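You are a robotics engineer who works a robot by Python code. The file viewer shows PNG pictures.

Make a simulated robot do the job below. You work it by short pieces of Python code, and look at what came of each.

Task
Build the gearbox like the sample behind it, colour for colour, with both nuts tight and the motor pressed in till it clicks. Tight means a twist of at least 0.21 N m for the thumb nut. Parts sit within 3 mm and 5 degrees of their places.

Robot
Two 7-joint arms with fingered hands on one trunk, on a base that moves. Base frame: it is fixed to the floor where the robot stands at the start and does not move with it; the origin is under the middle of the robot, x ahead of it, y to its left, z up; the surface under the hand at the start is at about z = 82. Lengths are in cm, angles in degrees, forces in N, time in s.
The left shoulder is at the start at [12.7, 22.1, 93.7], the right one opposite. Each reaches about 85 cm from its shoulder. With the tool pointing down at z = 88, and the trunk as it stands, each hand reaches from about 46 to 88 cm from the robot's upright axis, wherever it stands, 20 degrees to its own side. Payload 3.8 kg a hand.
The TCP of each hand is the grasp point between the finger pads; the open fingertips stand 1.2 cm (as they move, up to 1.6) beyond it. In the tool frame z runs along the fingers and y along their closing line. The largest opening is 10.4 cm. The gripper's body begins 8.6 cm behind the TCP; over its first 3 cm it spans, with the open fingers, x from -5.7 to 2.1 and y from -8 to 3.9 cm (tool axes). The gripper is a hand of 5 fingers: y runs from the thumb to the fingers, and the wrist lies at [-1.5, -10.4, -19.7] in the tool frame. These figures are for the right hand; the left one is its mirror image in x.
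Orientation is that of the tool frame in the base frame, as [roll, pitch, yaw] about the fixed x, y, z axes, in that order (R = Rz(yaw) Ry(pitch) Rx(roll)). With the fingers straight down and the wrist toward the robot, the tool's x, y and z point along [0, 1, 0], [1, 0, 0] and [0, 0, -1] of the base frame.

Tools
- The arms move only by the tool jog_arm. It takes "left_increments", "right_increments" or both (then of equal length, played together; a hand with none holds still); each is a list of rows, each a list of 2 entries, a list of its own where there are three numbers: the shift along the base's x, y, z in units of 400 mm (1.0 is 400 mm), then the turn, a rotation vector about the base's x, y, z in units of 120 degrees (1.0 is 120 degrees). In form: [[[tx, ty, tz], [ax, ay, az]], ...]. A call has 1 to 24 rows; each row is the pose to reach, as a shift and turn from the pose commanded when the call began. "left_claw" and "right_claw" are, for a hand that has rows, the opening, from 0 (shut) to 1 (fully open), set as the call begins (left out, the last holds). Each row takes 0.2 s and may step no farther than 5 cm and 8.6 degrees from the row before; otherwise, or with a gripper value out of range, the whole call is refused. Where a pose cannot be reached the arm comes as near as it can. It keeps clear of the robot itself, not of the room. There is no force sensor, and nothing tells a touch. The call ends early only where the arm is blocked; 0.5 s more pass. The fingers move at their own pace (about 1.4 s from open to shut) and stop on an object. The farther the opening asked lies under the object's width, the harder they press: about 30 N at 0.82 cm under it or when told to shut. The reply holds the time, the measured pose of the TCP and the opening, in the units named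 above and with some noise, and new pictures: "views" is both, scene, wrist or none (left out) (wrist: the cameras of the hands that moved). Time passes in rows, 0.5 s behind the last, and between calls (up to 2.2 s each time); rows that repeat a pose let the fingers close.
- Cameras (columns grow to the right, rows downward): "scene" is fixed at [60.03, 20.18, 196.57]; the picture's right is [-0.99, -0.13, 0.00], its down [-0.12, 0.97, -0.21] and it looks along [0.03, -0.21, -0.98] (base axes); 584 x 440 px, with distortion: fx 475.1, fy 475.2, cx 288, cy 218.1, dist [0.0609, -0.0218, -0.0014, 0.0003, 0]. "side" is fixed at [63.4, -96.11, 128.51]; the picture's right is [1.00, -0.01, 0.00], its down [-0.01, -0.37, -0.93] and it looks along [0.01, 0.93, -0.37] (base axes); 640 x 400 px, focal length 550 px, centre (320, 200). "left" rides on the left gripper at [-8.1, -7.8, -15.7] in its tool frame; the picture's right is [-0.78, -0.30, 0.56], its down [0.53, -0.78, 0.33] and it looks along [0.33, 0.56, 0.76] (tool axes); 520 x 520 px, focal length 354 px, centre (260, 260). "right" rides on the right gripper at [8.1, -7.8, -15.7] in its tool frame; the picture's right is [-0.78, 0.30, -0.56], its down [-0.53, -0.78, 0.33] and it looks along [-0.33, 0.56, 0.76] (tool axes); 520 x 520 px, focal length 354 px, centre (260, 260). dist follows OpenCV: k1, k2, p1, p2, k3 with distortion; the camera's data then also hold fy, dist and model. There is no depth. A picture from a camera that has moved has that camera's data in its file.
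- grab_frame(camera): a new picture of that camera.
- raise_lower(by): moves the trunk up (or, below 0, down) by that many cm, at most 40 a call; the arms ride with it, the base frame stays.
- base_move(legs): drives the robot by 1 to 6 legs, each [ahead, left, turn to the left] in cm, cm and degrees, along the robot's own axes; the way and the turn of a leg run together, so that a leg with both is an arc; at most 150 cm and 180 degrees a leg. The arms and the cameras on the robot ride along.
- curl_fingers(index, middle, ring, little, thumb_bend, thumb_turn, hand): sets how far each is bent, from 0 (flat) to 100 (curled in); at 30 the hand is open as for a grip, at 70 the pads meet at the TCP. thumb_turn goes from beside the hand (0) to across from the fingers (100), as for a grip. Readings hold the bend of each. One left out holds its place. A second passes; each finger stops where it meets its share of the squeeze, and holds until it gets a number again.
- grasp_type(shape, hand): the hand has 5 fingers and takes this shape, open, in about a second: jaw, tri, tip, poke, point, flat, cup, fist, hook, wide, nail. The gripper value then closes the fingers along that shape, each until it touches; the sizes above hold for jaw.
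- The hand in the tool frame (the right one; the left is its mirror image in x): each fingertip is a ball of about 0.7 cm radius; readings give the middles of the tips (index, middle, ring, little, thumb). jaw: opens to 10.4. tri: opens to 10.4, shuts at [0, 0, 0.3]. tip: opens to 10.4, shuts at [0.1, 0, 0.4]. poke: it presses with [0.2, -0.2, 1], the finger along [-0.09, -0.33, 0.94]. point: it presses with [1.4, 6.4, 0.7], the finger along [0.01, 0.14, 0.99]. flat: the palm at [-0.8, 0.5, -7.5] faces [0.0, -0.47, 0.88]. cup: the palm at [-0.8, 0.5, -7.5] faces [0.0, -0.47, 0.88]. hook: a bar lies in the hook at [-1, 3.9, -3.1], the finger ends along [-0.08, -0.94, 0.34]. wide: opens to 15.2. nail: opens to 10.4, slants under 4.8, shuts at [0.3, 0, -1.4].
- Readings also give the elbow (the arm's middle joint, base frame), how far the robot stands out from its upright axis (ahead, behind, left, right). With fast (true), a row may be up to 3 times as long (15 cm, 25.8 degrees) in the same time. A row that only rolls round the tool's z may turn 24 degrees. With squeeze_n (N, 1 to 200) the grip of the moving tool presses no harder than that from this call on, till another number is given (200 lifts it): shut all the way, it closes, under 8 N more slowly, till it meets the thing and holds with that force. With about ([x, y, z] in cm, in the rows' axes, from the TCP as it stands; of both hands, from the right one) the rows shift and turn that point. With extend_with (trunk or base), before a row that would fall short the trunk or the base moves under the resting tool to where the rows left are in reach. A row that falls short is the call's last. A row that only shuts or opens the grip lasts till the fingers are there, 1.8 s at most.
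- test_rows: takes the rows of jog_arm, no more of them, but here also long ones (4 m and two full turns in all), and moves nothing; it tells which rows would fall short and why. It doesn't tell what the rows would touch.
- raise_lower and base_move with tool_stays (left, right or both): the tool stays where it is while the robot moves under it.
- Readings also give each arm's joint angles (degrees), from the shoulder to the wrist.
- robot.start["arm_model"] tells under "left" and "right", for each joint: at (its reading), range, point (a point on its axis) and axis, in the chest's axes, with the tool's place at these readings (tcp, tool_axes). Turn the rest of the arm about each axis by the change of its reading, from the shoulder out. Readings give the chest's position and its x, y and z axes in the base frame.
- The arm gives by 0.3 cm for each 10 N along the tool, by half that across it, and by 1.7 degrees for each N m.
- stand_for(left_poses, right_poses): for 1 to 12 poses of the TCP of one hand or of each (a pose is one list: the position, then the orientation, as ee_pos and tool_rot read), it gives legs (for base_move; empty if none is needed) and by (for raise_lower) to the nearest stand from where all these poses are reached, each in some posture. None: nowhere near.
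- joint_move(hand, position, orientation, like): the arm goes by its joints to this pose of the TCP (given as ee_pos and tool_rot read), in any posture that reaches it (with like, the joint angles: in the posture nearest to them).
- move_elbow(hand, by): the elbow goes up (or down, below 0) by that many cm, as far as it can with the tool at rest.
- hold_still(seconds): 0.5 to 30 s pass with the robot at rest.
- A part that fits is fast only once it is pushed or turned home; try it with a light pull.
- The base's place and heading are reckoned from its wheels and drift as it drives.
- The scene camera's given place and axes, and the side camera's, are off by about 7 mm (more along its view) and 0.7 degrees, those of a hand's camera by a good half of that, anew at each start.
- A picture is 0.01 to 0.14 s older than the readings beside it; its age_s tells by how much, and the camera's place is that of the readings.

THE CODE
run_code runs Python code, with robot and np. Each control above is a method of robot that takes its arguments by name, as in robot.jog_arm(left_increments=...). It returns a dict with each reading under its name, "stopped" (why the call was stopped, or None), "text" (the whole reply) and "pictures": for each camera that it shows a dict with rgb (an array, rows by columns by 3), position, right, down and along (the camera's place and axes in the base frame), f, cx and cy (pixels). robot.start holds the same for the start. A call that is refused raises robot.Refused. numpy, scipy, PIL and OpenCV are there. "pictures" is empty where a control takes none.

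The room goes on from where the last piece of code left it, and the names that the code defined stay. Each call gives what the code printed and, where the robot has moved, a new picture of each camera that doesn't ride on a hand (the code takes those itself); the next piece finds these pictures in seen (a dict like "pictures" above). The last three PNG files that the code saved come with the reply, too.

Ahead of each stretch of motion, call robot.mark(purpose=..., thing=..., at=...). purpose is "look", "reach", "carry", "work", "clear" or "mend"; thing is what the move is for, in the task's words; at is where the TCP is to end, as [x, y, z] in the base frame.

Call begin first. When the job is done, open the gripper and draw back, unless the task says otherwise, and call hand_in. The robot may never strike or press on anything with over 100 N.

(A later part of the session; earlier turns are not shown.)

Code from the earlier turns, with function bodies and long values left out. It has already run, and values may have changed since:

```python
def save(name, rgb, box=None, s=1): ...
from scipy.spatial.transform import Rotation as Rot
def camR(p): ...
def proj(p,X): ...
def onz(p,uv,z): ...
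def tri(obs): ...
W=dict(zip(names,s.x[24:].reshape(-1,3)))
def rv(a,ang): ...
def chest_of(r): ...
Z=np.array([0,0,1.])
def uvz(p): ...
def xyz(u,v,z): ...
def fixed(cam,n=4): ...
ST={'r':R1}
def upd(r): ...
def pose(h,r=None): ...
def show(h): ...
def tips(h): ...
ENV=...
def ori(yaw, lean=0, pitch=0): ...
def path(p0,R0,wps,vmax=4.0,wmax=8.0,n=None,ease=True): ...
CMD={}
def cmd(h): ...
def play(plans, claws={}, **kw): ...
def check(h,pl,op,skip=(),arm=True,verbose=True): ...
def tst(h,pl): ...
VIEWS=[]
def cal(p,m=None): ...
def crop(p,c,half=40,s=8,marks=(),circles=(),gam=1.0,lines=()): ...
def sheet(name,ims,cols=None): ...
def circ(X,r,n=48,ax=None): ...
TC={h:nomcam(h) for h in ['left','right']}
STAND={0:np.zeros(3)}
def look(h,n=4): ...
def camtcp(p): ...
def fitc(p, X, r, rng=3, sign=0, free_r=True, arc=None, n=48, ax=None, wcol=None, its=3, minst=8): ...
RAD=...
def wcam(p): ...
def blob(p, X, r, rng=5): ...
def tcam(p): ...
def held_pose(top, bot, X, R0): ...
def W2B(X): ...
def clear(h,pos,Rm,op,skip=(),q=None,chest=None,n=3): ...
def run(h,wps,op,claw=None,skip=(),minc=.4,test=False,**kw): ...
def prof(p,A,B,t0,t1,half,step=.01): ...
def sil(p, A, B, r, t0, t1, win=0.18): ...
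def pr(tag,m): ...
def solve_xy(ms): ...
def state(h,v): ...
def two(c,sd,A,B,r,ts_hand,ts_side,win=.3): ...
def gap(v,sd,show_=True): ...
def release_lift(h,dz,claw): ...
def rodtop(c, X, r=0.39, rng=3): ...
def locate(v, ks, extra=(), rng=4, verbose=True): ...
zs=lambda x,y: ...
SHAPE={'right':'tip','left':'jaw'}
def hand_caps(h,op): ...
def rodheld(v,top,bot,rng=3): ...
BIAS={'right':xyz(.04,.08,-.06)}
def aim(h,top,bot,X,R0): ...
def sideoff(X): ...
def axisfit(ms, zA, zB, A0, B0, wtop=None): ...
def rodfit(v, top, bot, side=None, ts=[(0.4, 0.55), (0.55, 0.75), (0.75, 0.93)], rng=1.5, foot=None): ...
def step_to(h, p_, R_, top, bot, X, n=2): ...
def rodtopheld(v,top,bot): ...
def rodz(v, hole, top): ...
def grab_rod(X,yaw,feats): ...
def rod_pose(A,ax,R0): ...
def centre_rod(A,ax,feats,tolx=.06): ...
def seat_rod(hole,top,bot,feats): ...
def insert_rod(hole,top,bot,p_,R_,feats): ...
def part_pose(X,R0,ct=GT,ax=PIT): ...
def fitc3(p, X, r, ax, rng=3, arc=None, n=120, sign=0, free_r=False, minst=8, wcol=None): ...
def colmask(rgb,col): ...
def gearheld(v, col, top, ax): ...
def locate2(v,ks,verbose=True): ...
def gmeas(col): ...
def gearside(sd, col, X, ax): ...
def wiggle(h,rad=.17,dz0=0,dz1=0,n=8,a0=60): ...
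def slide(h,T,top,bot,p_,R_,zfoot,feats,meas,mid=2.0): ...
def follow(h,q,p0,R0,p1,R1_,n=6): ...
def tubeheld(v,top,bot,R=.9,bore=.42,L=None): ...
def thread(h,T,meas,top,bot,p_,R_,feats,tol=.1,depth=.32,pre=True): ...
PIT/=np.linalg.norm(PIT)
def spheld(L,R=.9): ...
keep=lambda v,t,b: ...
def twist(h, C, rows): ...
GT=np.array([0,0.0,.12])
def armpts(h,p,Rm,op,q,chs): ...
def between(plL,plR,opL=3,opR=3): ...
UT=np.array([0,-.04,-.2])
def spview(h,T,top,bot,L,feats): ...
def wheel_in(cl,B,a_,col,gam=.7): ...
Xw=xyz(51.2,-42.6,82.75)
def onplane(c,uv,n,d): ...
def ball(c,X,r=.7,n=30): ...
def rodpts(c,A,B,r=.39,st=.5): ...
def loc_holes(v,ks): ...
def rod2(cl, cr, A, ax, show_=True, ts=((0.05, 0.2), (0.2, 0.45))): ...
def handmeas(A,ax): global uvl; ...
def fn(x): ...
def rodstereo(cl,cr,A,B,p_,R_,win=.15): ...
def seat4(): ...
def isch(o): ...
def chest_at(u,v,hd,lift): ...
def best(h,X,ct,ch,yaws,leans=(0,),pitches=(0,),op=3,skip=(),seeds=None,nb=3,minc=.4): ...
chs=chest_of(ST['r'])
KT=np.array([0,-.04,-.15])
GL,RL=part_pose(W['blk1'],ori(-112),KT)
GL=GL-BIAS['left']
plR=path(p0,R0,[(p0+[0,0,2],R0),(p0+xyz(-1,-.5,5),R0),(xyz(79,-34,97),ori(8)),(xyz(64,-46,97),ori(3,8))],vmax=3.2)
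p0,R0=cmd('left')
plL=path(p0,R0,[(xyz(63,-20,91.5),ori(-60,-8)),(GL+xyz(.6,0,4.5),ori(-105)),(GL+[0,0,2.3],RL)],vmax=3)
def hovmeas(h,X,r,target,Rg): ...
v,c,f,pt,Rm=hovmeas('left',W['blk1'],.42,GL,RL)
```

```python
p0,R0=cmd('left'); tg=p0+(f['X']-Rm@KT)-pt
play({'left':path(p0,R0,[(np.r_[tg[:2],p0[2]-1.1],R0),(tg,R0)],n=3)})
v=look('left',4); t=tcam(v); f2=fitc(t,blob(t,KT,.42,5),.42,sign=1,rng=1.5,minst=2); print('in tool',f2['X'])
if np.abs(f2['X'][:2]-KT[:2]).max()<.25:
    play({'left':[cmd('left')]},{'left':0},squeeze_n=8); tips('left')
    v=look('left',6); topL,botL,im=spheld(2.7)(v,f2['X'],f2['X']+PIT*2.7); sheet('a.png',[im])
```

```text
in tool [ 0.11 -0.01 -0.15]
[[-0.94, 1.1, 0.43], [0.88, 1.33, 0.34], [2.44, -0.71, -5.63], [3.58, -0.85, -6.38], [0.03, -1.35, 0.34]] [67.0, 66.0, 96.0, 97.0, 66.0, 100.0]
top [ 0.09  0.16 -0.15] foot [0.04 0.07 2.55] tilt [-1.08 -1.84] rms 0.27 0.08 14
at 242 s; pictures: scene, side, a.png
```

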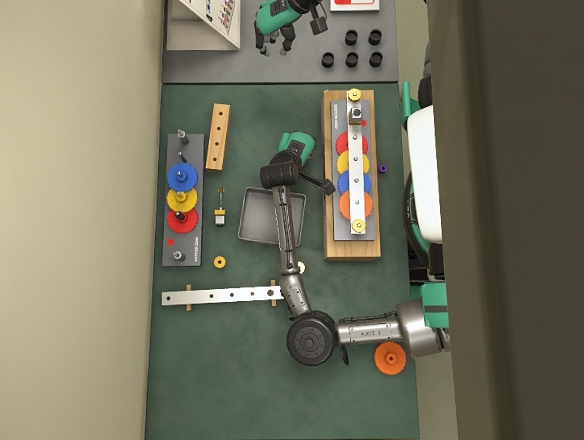

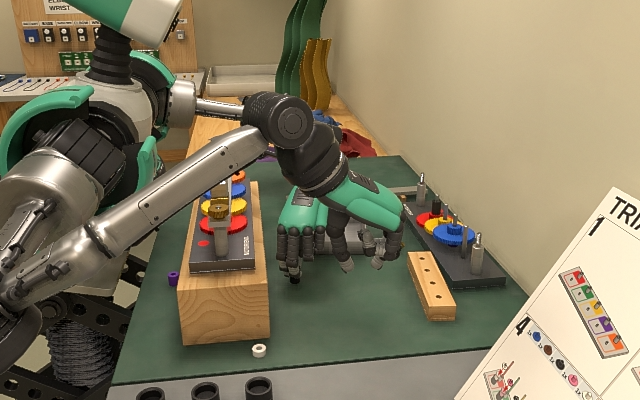

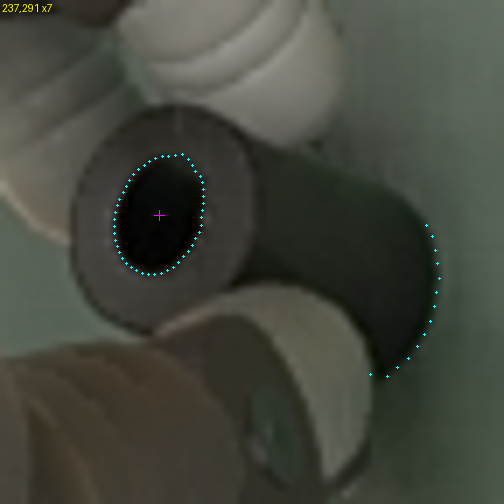

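```python
ENV.pop('blk1',None); T4=W['t4']
pT,RT=aim('left',topL,botL,T4+[0,0,.8],ori(-20))
p0,R0=cmd('left')
plL=path(p0,R0,[(p0+[0,0,2.2],R0),(xyz(62,-24,91),ori(-100)),(xyz(78,-24,95.2),ori(-46)),(pT+[0,0,.8],RT),(pT,RT)],vmax=4)
c1=check('left',plL,1.2); c2=between(plL,[cmd('right')])
pS,RS_=aim('left',topL,botL,np.r_[T4[:2],84.8],ori(-20)); print(uvz(pS),clear('left',pS,RS_,1.2,skip=('t4',)),clear('left',pS,RS_,2.8,skip=('t4',)))
if c1>1 and c2>3 and 'every row' in tst('left',plL)['text']:
    robot.mark(purpose='carry',thing='black spacer',at=pS.tolist())
    play({'left':plL}); show('left')
    FE=['dot','t3','studB','t2']
    topL,botL,p_,R_=spview('left',T4,topL,botL,2.7,FE); save('b.png',VIEWS[-1]['rgb'])
```

```text
rows 17 ik err 0.0 q end [111.  -8. -88.  51.  69. -66.  43.] worst [(1.82, 'block', 'index', 0), (2.47, 't4', 'middle', 16), (2.54, 'wall', 'middle', 15)]
between arms (15.3, 'cam', 'cam', 11)
[ 86.55 -24.51  87.44] [(0.46, 'g3', 'middle'), (1.14, 't3', 'ring'), (2.13, 'postB', 'index')] [(0.54, 'g3', 'thumb'), (1.14, 't3', 'ring'), (2.18, 'wall', 'middle')]
every row is in reach
left t 246.3 uvz [ 86.59 -24.47  93.37] rot [178.1, -0.9, 77.4] open 0.78 elbow uvz [ 57.06   6.43 109.5 ] q [111.0, -7.7, -87.7, 50.6, 68.2, -65.9, 42.7]
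skip t3 0.17 [0.23 0.23 0.  ]
skip studB 0.27 [-0.08  0.06  0.  ]
skip dot 0.84 0.31 37
located [ 86.56 -24.48  93.41] true-cmd [ 0.01  0.03 -0.03] rot [-0.18 -0.27  0.03] res 0.02
top [ 0.08  0.11 -0.15] foot [-0.04  0.05  2.55] tilt [-2.37 -1.18] rms 0.27 0.09 15
foot [-0.15 -0.08  0.87]
at 246 s; pictures: scene, side, a.png, b.png
```

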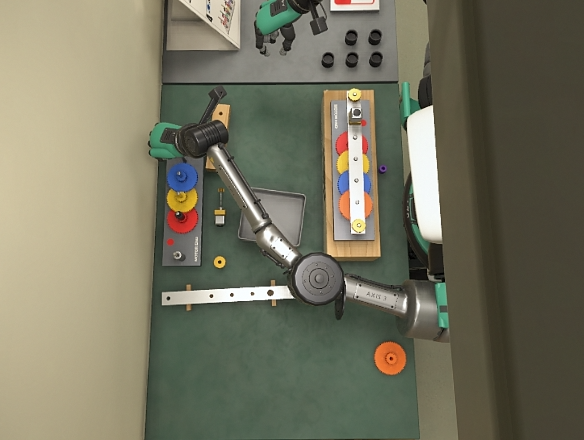

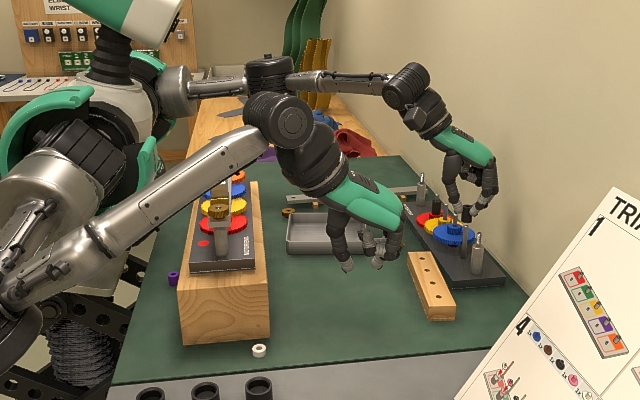

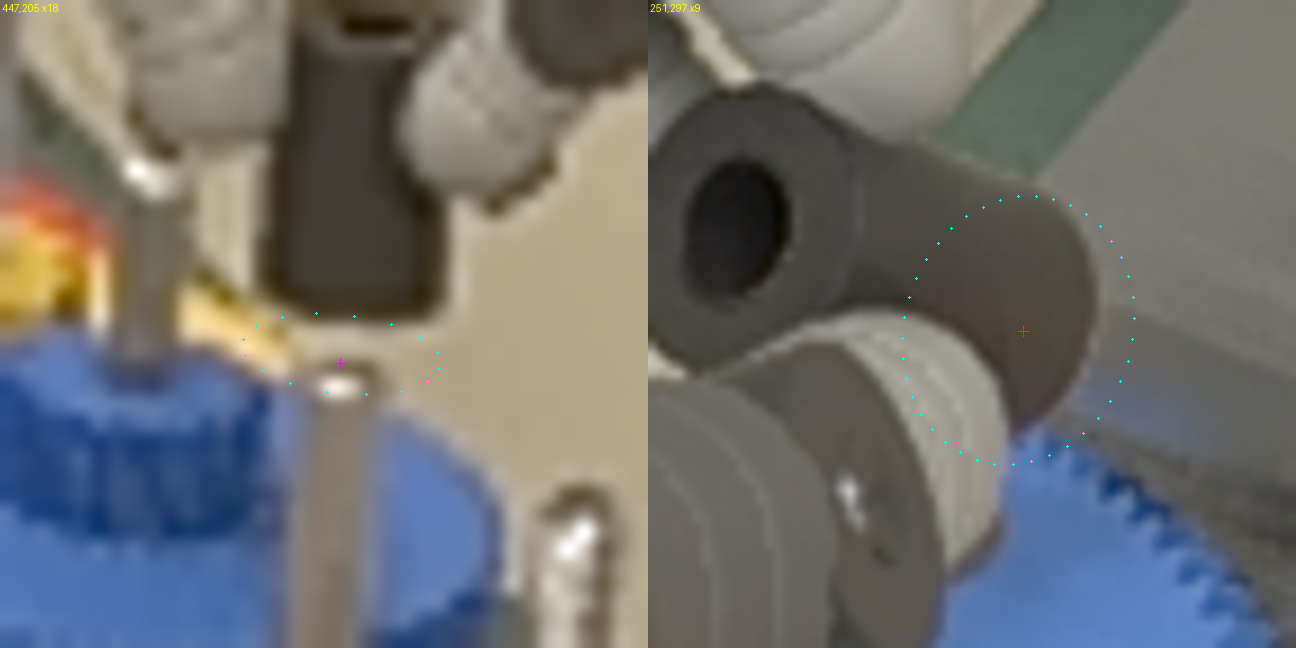

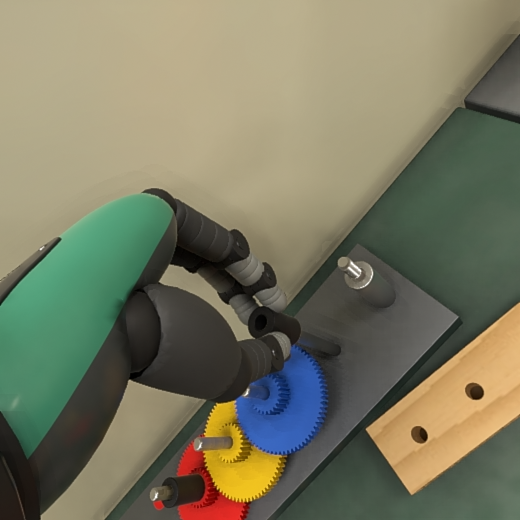

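```python
def truecam(v):
    p,Rm=v['true']; t=cal(TC[v['h']]); c=dict(t); c['position']=p+Rm@t['position']
    for k in ['right','down','along']: c[k]=Rm@t[k]
    c['rgb']=v['rgb']; return c
good=[i for i,v in enumerate(VIEWS) if i>125 and 'true' in v]
c0=[truecam(VIEWS[i]) for i in good if VIEWS[i]['h']=='left' and abs(uvz(VIEWS[i]['true'][0])[2]-84.64)<.05][0]
for j,uv in enumerate([(468,438),(587,416),(709,392),(833,369)]):
    X=onz(c0,np.array(uv)/2-.25,84.35); r=.42
    for it in range(2):
        obs=[]
        for i in good:
            c=truecam(VIEWS[i]); P=proj(c,X)[0]
            if not(15<P[0]<505 and 15<P[1]<505) or np.dot(X-c['position'],c['along'])<0: continue
            try: f=fitc(c,blob(c,X,r,4),r,sign=1,rng=1.5,minst=6)
            except Exception: continue
            if f['rms']<.2 and f['n']>44 and abs(f['r']-r)<.06: obs.append((c,f['uv'],f['r']))
        X,res=tri([o[:2] for o in obs]); r=np.median([o[2] for o in obs])
    print(j,uvz(X),r,len(obs),np.round(np.abs(res).mean(0),2))
    W['o%d'%j]=X; RAD['o%d'%j]=r
FE=['o0','o1','o2','o3']
v=VIEWS[-1]; c,p_,R_=locate2(v,FE[:2]); print('foot',uvz(p_+R_@botL-T4))
ims=[crop(c,proj(c,W[k])[0],14,10,[proj(c,W[k])[0]],[proj(c,circ(W[k],.39,20))],.7) for k in ['t2','t1','studB','h4']]; sheet('a.png',ims)
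```

```text
0 [ 79.4  -24.75  84.52] 0.45169532848780736 32 [0.38 0.43]
1 [ 78.95 -28.72  84.52] 0.4456914171232272 31 [0.33 0.53]
2 [ 78.55 -32.7   84.48] 0.44480206914857806 20 [0.41 0.37]
3 [ 78.07 -36.66  84.51] 0.44044066374222823 13 [0.65 0.38]
located [ 86.54 -24.46  93.44] true-cmd [-0.01  0.05  0.  ] rot [-0.17 -0.27  0.03] res 0.06
foot [-0.16 -0.06  0.9 ]
at 246 s; pictures: a.png
```

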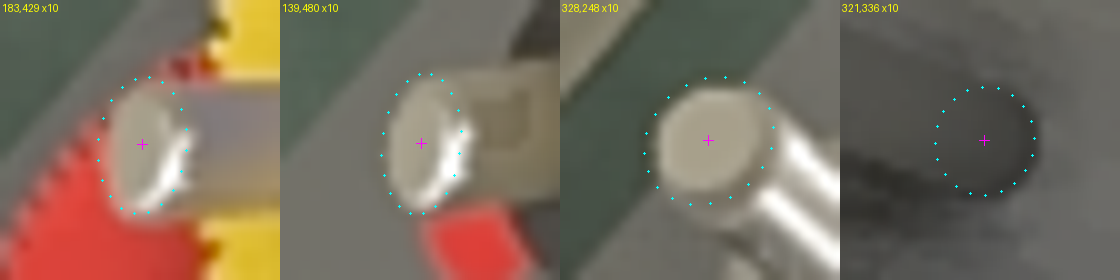

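```python
FE=['o0','o1','t2']
p0,R0=cmd('left'); play({'left':[(p0+xyz(.05,.02,-.3),R0),(p0+xyz(.09,.04,-.55),R0)]})
topL,botL,p_,R_=spview('left',T4,topL,botL,2.7,FE)
def sidesp(T,B,L,sd=None):
    sd=sd or fixed('side',12)
    m1=sil(sd,T,T-[0,0,3],.39,.15,.6,.25); m2=sil(sd,B,B+[0,0,L],.9,.1,.35,.3)
    n=m1['n']; sg=np.sign(n@m2['n']); d=(m2['X']+m2['n']*m2['d']-m1['X']-n*m1['d'])@n
    print('side: offset along',uvz(n),round(d,3),'model',round((B-T)@n,3),'radii',round(m1['r'],2),round(m2['r'],2)); return n,d
n_,d_=sidesp(T4,p_+R_@botL,2.7)
```

```text
skip o1 0.39 0.23 24
located [ 86.73 -24.4   92.82] true-cmd [ 0.09  0.07 -0.07] rot [-0.05 -0.17 -0.01] res 0.03
top [ 0.05  0.12 -0.15] foot [0.05 0.08 2.55] tilt [-0.04 -0.87] rms 0.24 0.07 14
foot [0.08 0.08 0.28]
side: offset along [ 0.91 -0.41  0.  ] 0.281 model 0.037 radii 0.46 0.84
at 247 s; pictures: scene, side, a.png
```

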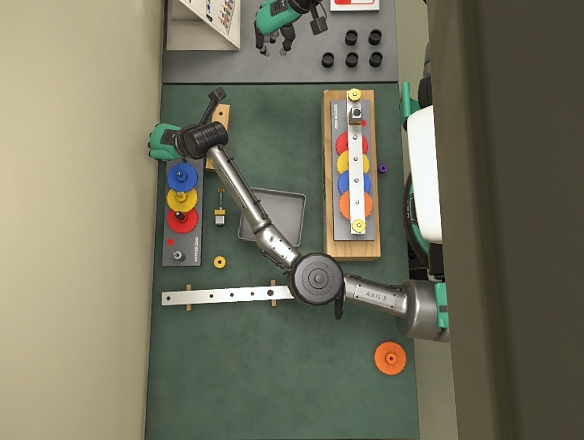

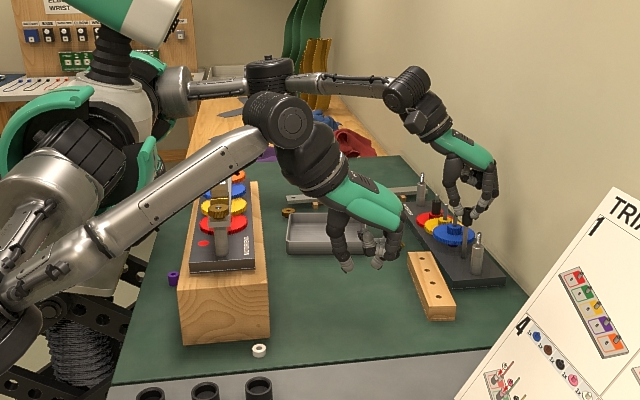

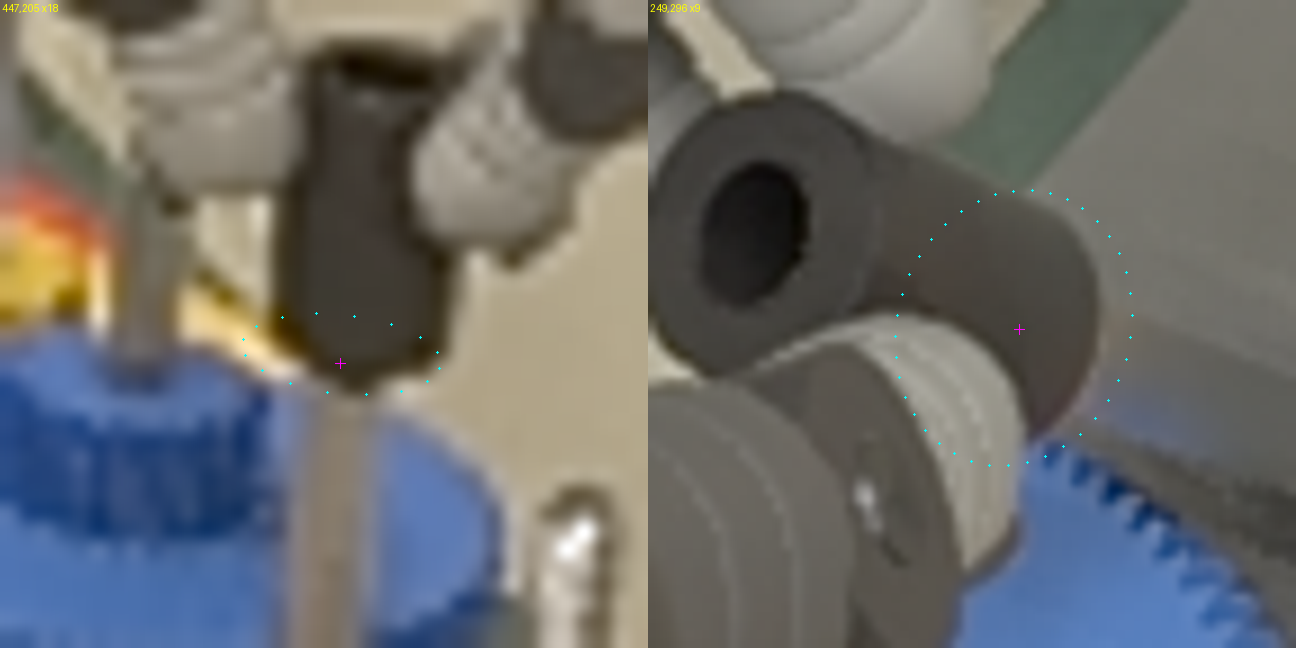

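```python
p0,R0=cmd('left'); play({'left':[(p0+xyz(-.13,-.08,-.1),R0)]})
topL,botL,p_,R_=spview('left',T4,topL,botL,2.7,FE); d=uvz(p_+R_@botL-T4)-[-.07,-.02,0]
if np.linalg.norm(d[:2])<.11:
    p0,R0=cmd('left'); play({'left':[(p0+xyz(-d[0]*.5,-d[1]*.5,-z),R0) for z in np.linspace(.1,d[2]+.38,5)]})
    topL,botL,p_,R_=spview('left',T4,topL,botL,2.7,FE)
```

```text
skip o1 0.43 0.06 24
located [ 86.6  -24.47  92.76] true-cmd [ 0.09  0.08 -0.03] rot [-0.07 -0.18 -0.05] res 0.01
top [ 0.06  0.12 -0.15] foot [0.08 0.07 2.55] tilt [ 0.47 -1.11] rms 0.3 0.1 14
foot [-0.05  0.04  0.22]
located [ 86.64 -24.59  92.16] true-cmd [ 0.14 -0.01 -0.02] rot [-0.23 -0.09 -0.08] res 0.1
top [ 0.05  0.13 -0.15] foot [0.07 0.08 2.55] tilt [ 0.4  -0.94] rms 0.32 0.09 14
foot [-0.01 -0.1  -0.38]
at 249 s; pictures: scene, side, a.png
```

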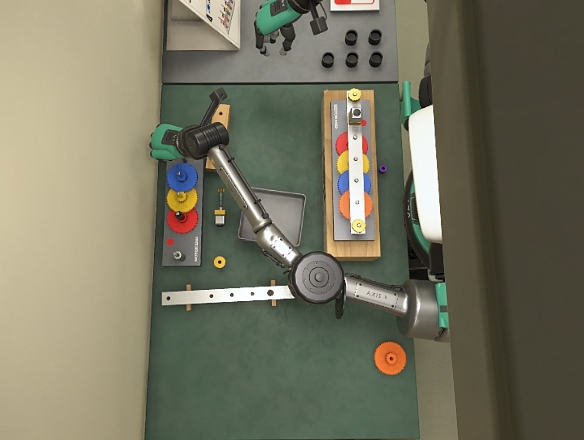

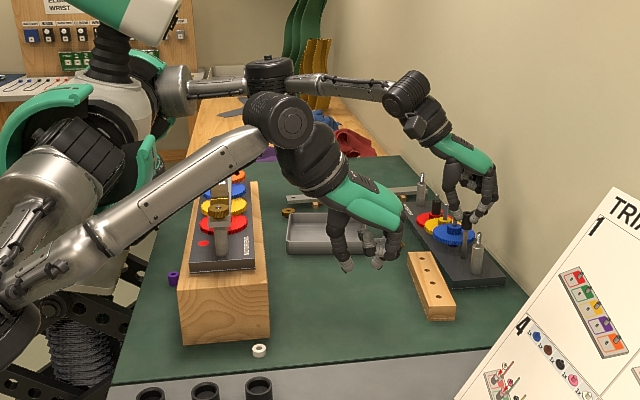

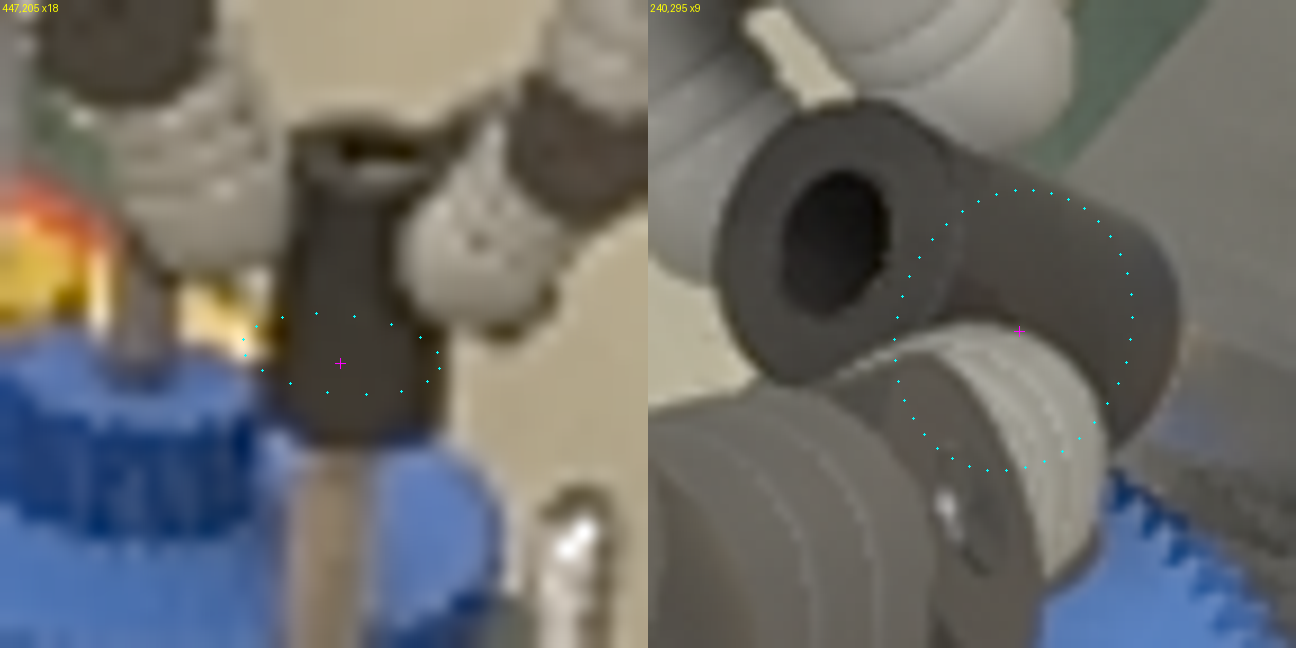

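```python
ok=slide('left',T4,topL,botL,p_,R_,84.85,['o0','t2'],keep,mid=2.0); print(ok); show('left')
if ok:
    robot.mark(purpose='clear',thing='black spacer',at=(cmd('left')[0]+[0,0,6]).tolist())
    play({'left':[cmd('left')]},{'left':.27}); tips('left')
    v=look('left'); c,p_,R_=locate2(v,['o0','t4']); H=W['h4']; sd=fixed('side',8)
    sheet('a.png',[crop(c,proj(c,H+[0,0,2.5])[0],60,6,[proj(c,T4)[0]],[proj(c,circ(H+[0,0,2.7],.9,30)),proj(c,circ(H,.9,30))],.6),crop(sd,proj(sd,H+[0,0,3])[0],36,10,[],[proj(sd,circ(H+[0,0,2.7],.9,20)),proj(sd,circ(H,.9,20))],.6)])
    ENV['k4']=(86.84,-24.44,.9,80,86.58)
```

```text
located [ 86.73 -24.36  90.14] true-cmd [ 0.17  0.09 -0.05] rot [0.27 0.08 0.02] res 0.03
foot [ 0.02  0.12 -2.4 ]
located [ 86.75 -24.38  87.32] true-cmd [ 0.18  0.06 -0.1 ] rot [ 0.19 -0.05  0.07] res 0.09
foot over plate [0.04 0.09 0.92]
True
left t 251.8 uvz [ 86.68 -24.51  87.32] rot [179.3, -0.1, 77.6] open 0.75 elbow uvz [ 56.98   6.79 107.1 ] q [105.0, -7.7, -90.4, 49.8, 66.1, -61.2, 43.9]
[[-0.91, 2.15, 0.35], [0.72, 2.1, 0.33], [2.51, -0.63, -5.67], [3.63, -0.79, -6.26], [0.03, -2.18, 0.28]] [59.0, 59.0, 96.0, 97.0, 60.0, 100.0]
skip t4 0.46 [-0.1   0.04  0.  ]
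skip o0 0.38 0.34 34
located [ 86.61 -24.36  87.38] true-cmd [ 0.04  0.08 -0.04] rot [ 0.23 -0.01 -0.04] res None
at 254 s; pictures: scene, side, a.png
```

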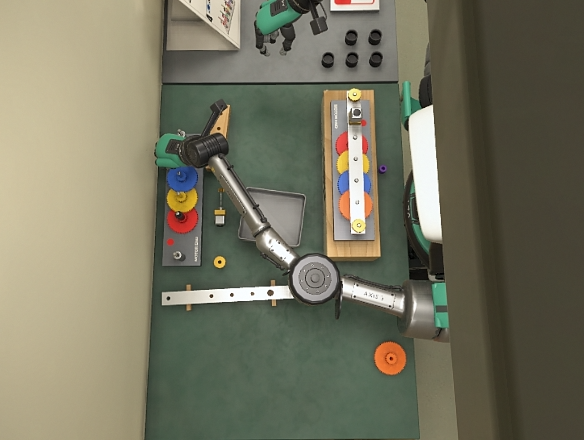

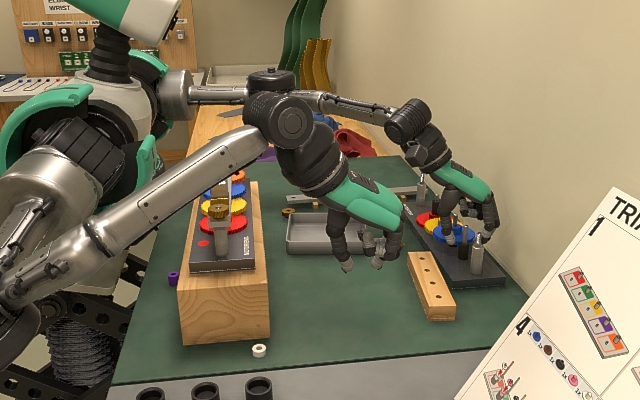

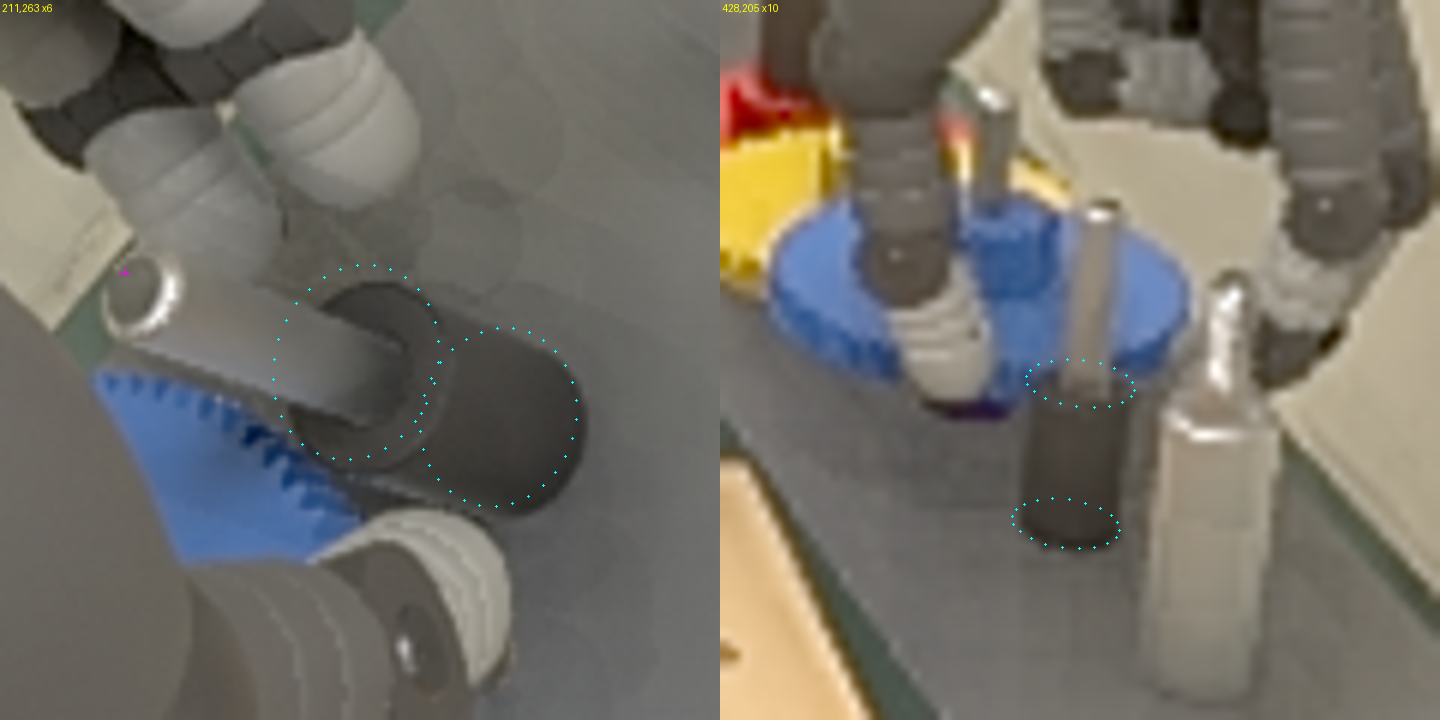

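```python
SHAPE['right']='tri'
for D in [8,11,14]:
    ch2=chest_at(20.6-D,-8.6,.25,10); print('BACK',D)
    for r_ in best('left',W['ora'],GT,ch2,range(-150,1,15),op=4,skip=('ora','oraw','table'),nb=3,seeds=[[110,110,-100,135,110,-85,-70]]): print(' ora',r_)
    for r_ in best('right',Xw,[0,0,.5],ch2,range(-30,46,10),(0,5,10),(0,),op=2.8,skip=('wh2','table'),nb=3,seeds=[[135,110,-115,135,-100,70,-140]]): print(' wh2',r_)
    for r_ in best('right',W['pur2'],UT,ch2,range(-120,-59,10),(5,10,15,20),(0,),op=2.8,skip=('pur2','table'),nb=3,seeds=[[135,40,-125,135,-100,100,20]]): print(' pur2',r_)
SHAPE['right']='tip'
```

```text
BACK 8
 ora (22.5, -135, 0, 0, (18.4, 'block', 'little'), np.float64(31.0), [112, 103, -101, 132, 122, -98, -104])
 ora (22.0, -150, 0, 0, (17.68, 'block', 'little'), np.float64(31.0), [111, 97, -101, 131, 120, -103, -113])
 ora (21.4, -120, 0, 0, (17.74, 'block', 'middle'), np.float64(30.5), [113, 108, -102, 133, 122, -93, -95])
 wh2 (12.8, 10, 5, 0, (1.27, 'block', 'index'), np.float64(27.1), [130, 120, -118, 140, -106, 60, -165])
 wh2 (10.4, 10, 10, 0, (1.39, 'block', 'index'), np.float64(28.5), [132, 121, -119, 137, -100, 59, -169])
 wh2 (10.2, 0, 10, 0, (1.54, 'sbridge', 'cam'), np.float64(26.6), [130, 122, -118, 141, -109, 59, -154])
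 pur2 (7.9, -120, 20, 0, (1.1, 'sbridge', 'cam'), np.float64(26.9), [129, 16, -114, 140, -64, 97, 61])
 pur2 (5.7, -120, 15, 0, (0.61, 'sbridge', 'cam'), np.float64(27.0), [129, 20, -114, 140, -64, 96, 56])
 pur2 (4.6, -110, 20, 0, (1.6, 'block', 'thumb'), np.float64(25.3), [129, 15, -113, 143, -69, 99, 57])
BACK 11
 ora (25.0, -120, 0, 0, (17.74, 'block', 'middle'), np.float64(32.9), [112, 102, -102, 127, 123, -91, -95])
 ora (25.0, -135, 0, 0, (18.4, 'block', 'little'), np.float64(33.6), [111, 96, -101, 126, 123, -97, -104])
 ora (24.2, -105, 0, 0, (17.31, 'block', 'middle'), np.float64(31.8), [113, 108, -102, 130, 122, -85, -85])
 wh2 (17.7, 10, 5, 0, (1.27, 'block', 'index'), np.float64(29.5), [132, 113, -120, 135, -106, 58, -162])
 wh2 (15.0, 0, 10, 0, (1.54, 'sbridge', 'cam'), np.float64(29.0), [132, 115, -120, 136, -109, 57, -150])
 wh2 (13.2, 10, 10, 0, (1.39, 'block', 'index'), np.float64(30.8), [133, 114, -121, 132, -100, 57, -166])
 pur2 (11.7, -120, 20, 0, (1.1, 'sbridge', 'cam'), np.float64(28.7), [129, 18, -115, 136, -67, 99, 56])
 pur2 (9.8, -120, 15, 0, (0.61, 'sbridge', 'cam'), np.float64(29.0), [129, 22, -115, 136, -66, 99, 50])
 pur2 (8.0, -110, 20, 0, (1.6, 'block', 'thumb'), np.float64(26.9), [129, 18, -115, 140, -72, 101, 51])
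BACK 14
 ora (25.0, -90, 0, 0, (17.27, 'block', 'middle'), np.float64(32.5), [113, 108, -102, 128, 121, -77, -74])
 ora (25.0, -105, 0, 0, (17.31, 'block', 'middle'), np.float64(34.2), [112, 102, -102, 124, 123, -84, -85])
 ora (25.0, -120, 0, 0, (17.74, 'block', 'middle'), np.float64(35.5), [111, 96, -101, 122, 124, -90, -95])
 wh2 (20.7, 10, 5, 0, (1.27, 'block', 'index'), np.float64(32.0), [132, 105, -121, 130, -105, 55, -160])
 wh2 (20.2, 0, 10, 0, (1.54, 'sbridge', 'cam'), np.float64(31.4), [132, 107, -122, 131, -109, 55, -148])
 wh2 (18.2, 0, 5, 0, (0.85, 'sbridge', 'cam'), np.float64(30.5), [132, 105, -121, 133, -114, 58, -144])
 pur2 (16.0, -120, 20, 0, (1.1, 'sbridge', 'cam'), np.float64(30.7), [128, 20, -116, 132, -70, 101, 50])
 pur2 (14.3, -120, 15, 0, (0.61, 'sbridge', 'cam'), np.float64(31.1), [128, 23, -116, 131, -68, 101, 45])
 pur2 (12.0, -110, 20, 0, (1.6, 'block', 'thumb'), np.float64(28.9), [128, 20, -116, 136, -75, 102, 45])
at 254 s; pictures: none, as the robot has not moved
```

```python
DB=11; WT=np.array([0,-.04,.5])
Go,Ro=part_pose(W['ora'],ori(-112),GT); Gw,Rw=part_pose(Xw,ori(6),WT); Rw=Rw@rv([0,1,0],np.radians(6)); Gw=Xw-Rw@WT
p0,R0=cmd('left')
plL=path(p0,R0,[(p0+[0,0,2.5],R0),(p0+xyz(-.5,0,6),R0),(xyz(76,-10,96),ori(-40)),(xyz(62,14,94),ori(-85)),(Go+xyz(DB,0,6),Ro)],vmax=4.2)
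p0,R0=cmd('right'); plR=path(p0,R0,[(Gw+xyz(DB,-.5,10),Rw)],n=len(plL))
SHAPE['right']='tri'
check('left',plL,[2.8,2.8,3,3.5,4]); check('right',plR,[10,9,8,7,6,5,4,3]); between(plL,plR,4,4); print(len(plL)); tst('left',plL); tst('right',plR)
for d in [0,3,6,9,11]: print(d,clear('right',plR[-1][0]-xyz(d,0,0),Rw,3),clear('left',plL[-1][0]-xyz(d,0,0),Ro,4,n=1))
```

```text
rows 19 ik err 0.0 q end [ 95. 106. -76. 127. 134. -92. -89.] worst [(0.88, 't4', 'middle', 0), (2.5, 't4', 'middle', 1), (3.41, 't4', 'middle', 2)]
rows 19 ik err 0.0 q end [ 146.  112. -112.  135.  -97.   74. -158.] worst [(7.4, 'board', 'middle', 0), (7.68, 'board', 'middle', 1), (7.75, 'block', 'thumb', 18)]
between arms (15.3, 'cam', 'index', 0)
19
every row is in reach
every row is in reach
0 [(7.75, 'block', 'thumb'), (9.49, 'smotor', 'cam'), (9.57, 'snutA', 'cam')] [(7.02, 'table', 'middle')]
3 [(5.46, 'block', 'thumb'), (8.08, 'splate', 'thumb'), (8.75, 'smotor', 'cam')] [(6.94, 'oraw', 'index')]
6 [(3.95, 'block', 'thumb'), (6.82, 'splate', 'thumb'), (7.68, 'sbridge', 'thumb')] [(5.55, 'ora', 'index')]
9 [(3.65, 'block', 'index'), (6.38, 'splate', 'index'), (6.83, 'sbridge', 'thumb')] [(5.13, 'ora', 'index')]
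11 [(2.88, 'block', 'index'), (5.52, 'splate', 'index'), (6.78, 'sbridge', 'thumb')] [(5.12, 'ora', 'middle')]
at 254 s; pictures: scene, side
```

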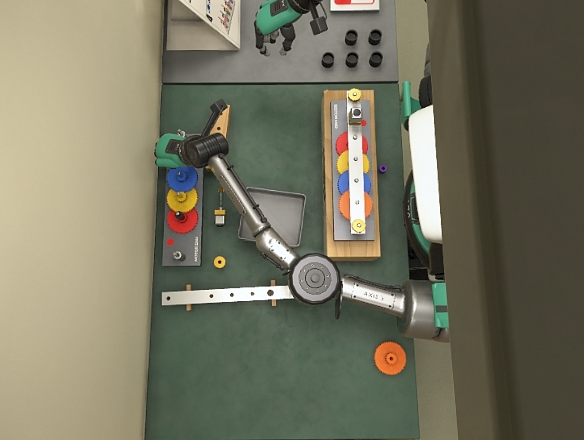

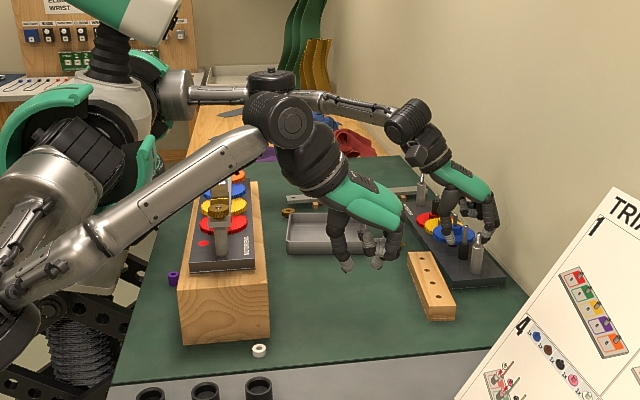

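```python
robot.mark(purpose='reach',thing='orange gear and white spacer',at=Go.tolist())
upd(robot.grasp_type(shape='tri',hand='right'))
play({'left':plL,'right':plR},{'left':.42,'right':.29}); show('left'); show('right')
print('base before',ST['r']['robot x, y, heading'])
OLD={h:cmd(h) for h in ['left','right']}
def drive(d,stand):
    b0=np.array(ST['r']['robot x, y, heading']); old={h:cmd(h) for h in ['left','right']}
    r=upd(robot.base_move(legs=[[d,0,0]])); print(r['text'].split('\n')[0]); b1=np.array(r['robot x, y, heading']); print('base',b0,b1)
    ST['stand']=stand; STAND[stand]=np.zeros(3); CMD.clear()
    Rz=rv(Z,np.radians(b1[2]-b0[2]))
    for h in old:
        p,R=old[h]; CMD[h]=(np.r_[b1[:2],0]+Rz@(p-np.r_[b0[:2],0]),Rz@R); pp,RR=pose(h); print(h,'reading-cmd',uvz(pp-CMD[h][0]),Rot.from_matrix(RR@CMD[h][1].T).as_rotvec(degrees=True))
drive(-DB,2)
vl=look('left',6); vr=look('right',6); cl=wcam(vl); cr=wcam(vr)
sheet('a.png',[crop(cl,(260,260),260,1,[proj(cl,W['ora'])[0]]),crop(cr,(260,260),260,1,[proj(cr,Xw)[0]])])
```

```text
left t 258.8 uvz [49.65 23.15 90.13] rot [178.3, -0.2, -14.4] open 4.02 elbow uvz [ 23.58  42.5  107.24] q [95.8, 105.7, -75.7, 127.3, 134.4, -92.6, -88.0]
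right t 258.8 uvz [ 62.22 -43.26  93.04] rot [178.6, -6.1, 103.6] open 3.03 elbow uvz [ 23.26 -59.07  99.85] q [144.5, 111.4, -110.7, 135.1, -96.1, 74.1, -157.5]
base before [21.6, -5.81, 7.8]
time_s: 260.3
base [21.6  -5.81  7.8 ] [10.86 -7.72  7.5 ]
left reading-cmd [-0.18  0.59  0.47] [-0.08  0.02  0.35]
right reading-cmd [0.19 0.63 0.  ] [-0.    0.03  0.27]
at 260 s; pictures: scene, side, a.png
```

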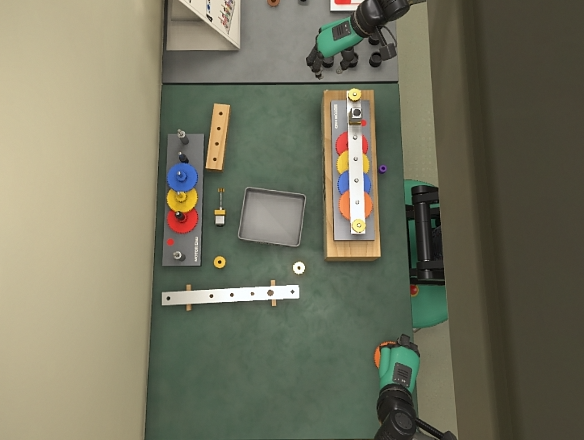

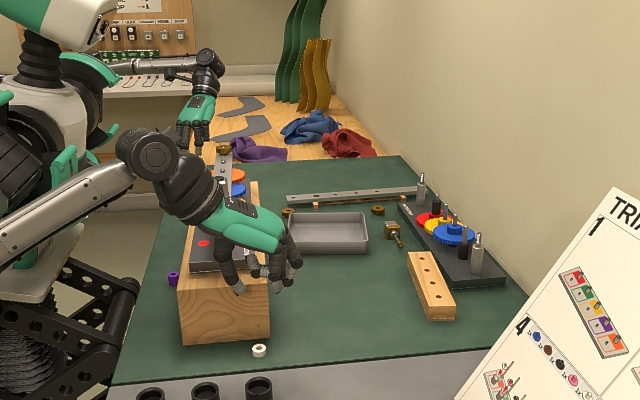

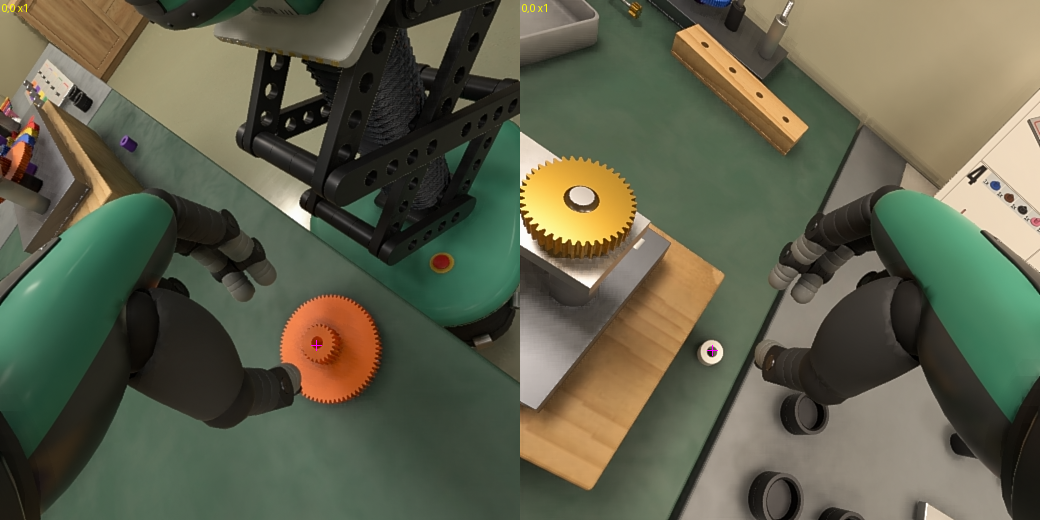

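```python
def rebase(h,v):
    c=wcam(v); t=cal(TC[h]); Rm=camR(c).T@camR(t); p=c['position']-Rm@t['position']; pp,RR=v['tcp']
    print(h,'cam tcp - reading',uvz(p-pp),Rot.from_matrix(Rm@RR.T).as_rotvec(degrees=True)); CMD[h]=(p-BIAS[h]*.7,Rm); return p,Rm
pl_,Rl_=rebase('left',vl); pr_,Rr_=rebase('right',vr)
fo=fitc(cl,blob(cl,W['ora'],.41,8),.41,sign=1,rng=1.5,minst=3); fw=fitc(cr,blob(cr,Xw,.43,8),.43,sign=1,rng=1.5,minst=3)
print(uvz(fo['X']),fo['r'],uvz(fw['X']),fw['r'])
Go=fo['X']-Ro@GT-BIAS['left']*.7; Gw=fw['X']-Rw@WT-BIAS['right']*.7
plL=path(*cmd('left'),[(Go+[0,0,1.7],Ro)],n=5); plR=path(*cmd('right'),[(Gw+xyz(0,-.4,5),Rw),(Gw+[0,0,1.6],Rw)],n=5)
c1=check('left',plL,4.1); c2=check('right',plR,3)
print(clear('right',Gw,Rw,3,('wh2','table')))
if min(c1,c2)>.4:
    play({'left':plL,'right':plR}); show('left'); show('right')
    vl,cl,fo,pl_,Rl_=hovmeas('left',fo['X'],.41,Go,Ro); vr,cr,fw,pr_,Rr_=hovmeas('right',fw['X'],.43,Gw,Rw)
    sheet('a.png',[crop(cl,fo['uv']+[-10,-10],70,5,[fo['uv']],[fo['pts'],proj(cl,circ(fo['X']-[0,0,1.33],3.7,90))],.7),crop(cr,fw['uv']+[10,-10],70,5,[fw['uv']],[fw['pts'],proj(cr,circ(fw['X'],.9,30)),proj(cr,circ(fw['X']-[0,0,.9],.9,30))],.7)])
    save('b.png',vl['rgb'],(0,40,160,280),4)
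```

```text
left cam tcp - reading [-0.11  0.06 -0.24] [-0.05 -0.14 -0.05]
right cam tcp - reading [-0.03 -0.03 -0.11] [ 0.03  0.01 -0.06]
[38.35 22.99 83.85] 0.4111885252284024 [ 51.08 -42.64  82.75] 0.4071359888975414
rows 5 ik err 0.0 q end [ 92. 106. -81. 128. 130. -87. -93.] worst [(1.29, 'ora', 'middle', 4), (1.68, 'ora', 'middle', 3), (2.66, 'ora', 'middle', 2)]
rows 5 ik err 0.0 q end [ 138.  116. -121.  138. -108.   62. -158.] worst [(1.57, 'wh2', 'middle', 4), (1.75, 'block', 'index', 3), (1.98, 'block', 'index', 2)]
[(1.61, 'block', 'index'), (2.23, 'sbridge', 'cam'), (2.39, 'cups', 'little')]
left t 261.7 uvz [38.62 22.95 85.73] rot [178.2, 0.1, -14.4] open 4.02 elbow uvz [ 12.76  42.37 107.45] q [91.5, 106.1, -80.6, 128.1, 129.8, -86.4, -92.6]
right t 261.7 uvz [ 51.21 -42.77  84.8 ] rot [178.4, -6.0, 103.6] open 3.06 elbow uvz [ 10.05 -58.38  99.03] q [137.0, 116.1, -120.6, 137.6, -107.7, 61.5, -158.1]
part [38.45 22.85 83.85] was [38.35 22.99 83.85] r 0.414 rms 0.08 tcp-cmd [0.27 0.   0.04]
part [ 50.99 -42.69  82.75] was [ 51.08 -42.64  82.75] r 0.414 rms 0.09 tcp-cmd [ 0.1   0.03 -0.08]
at 262 s; pictures: scene, side, a.png, b.png
```

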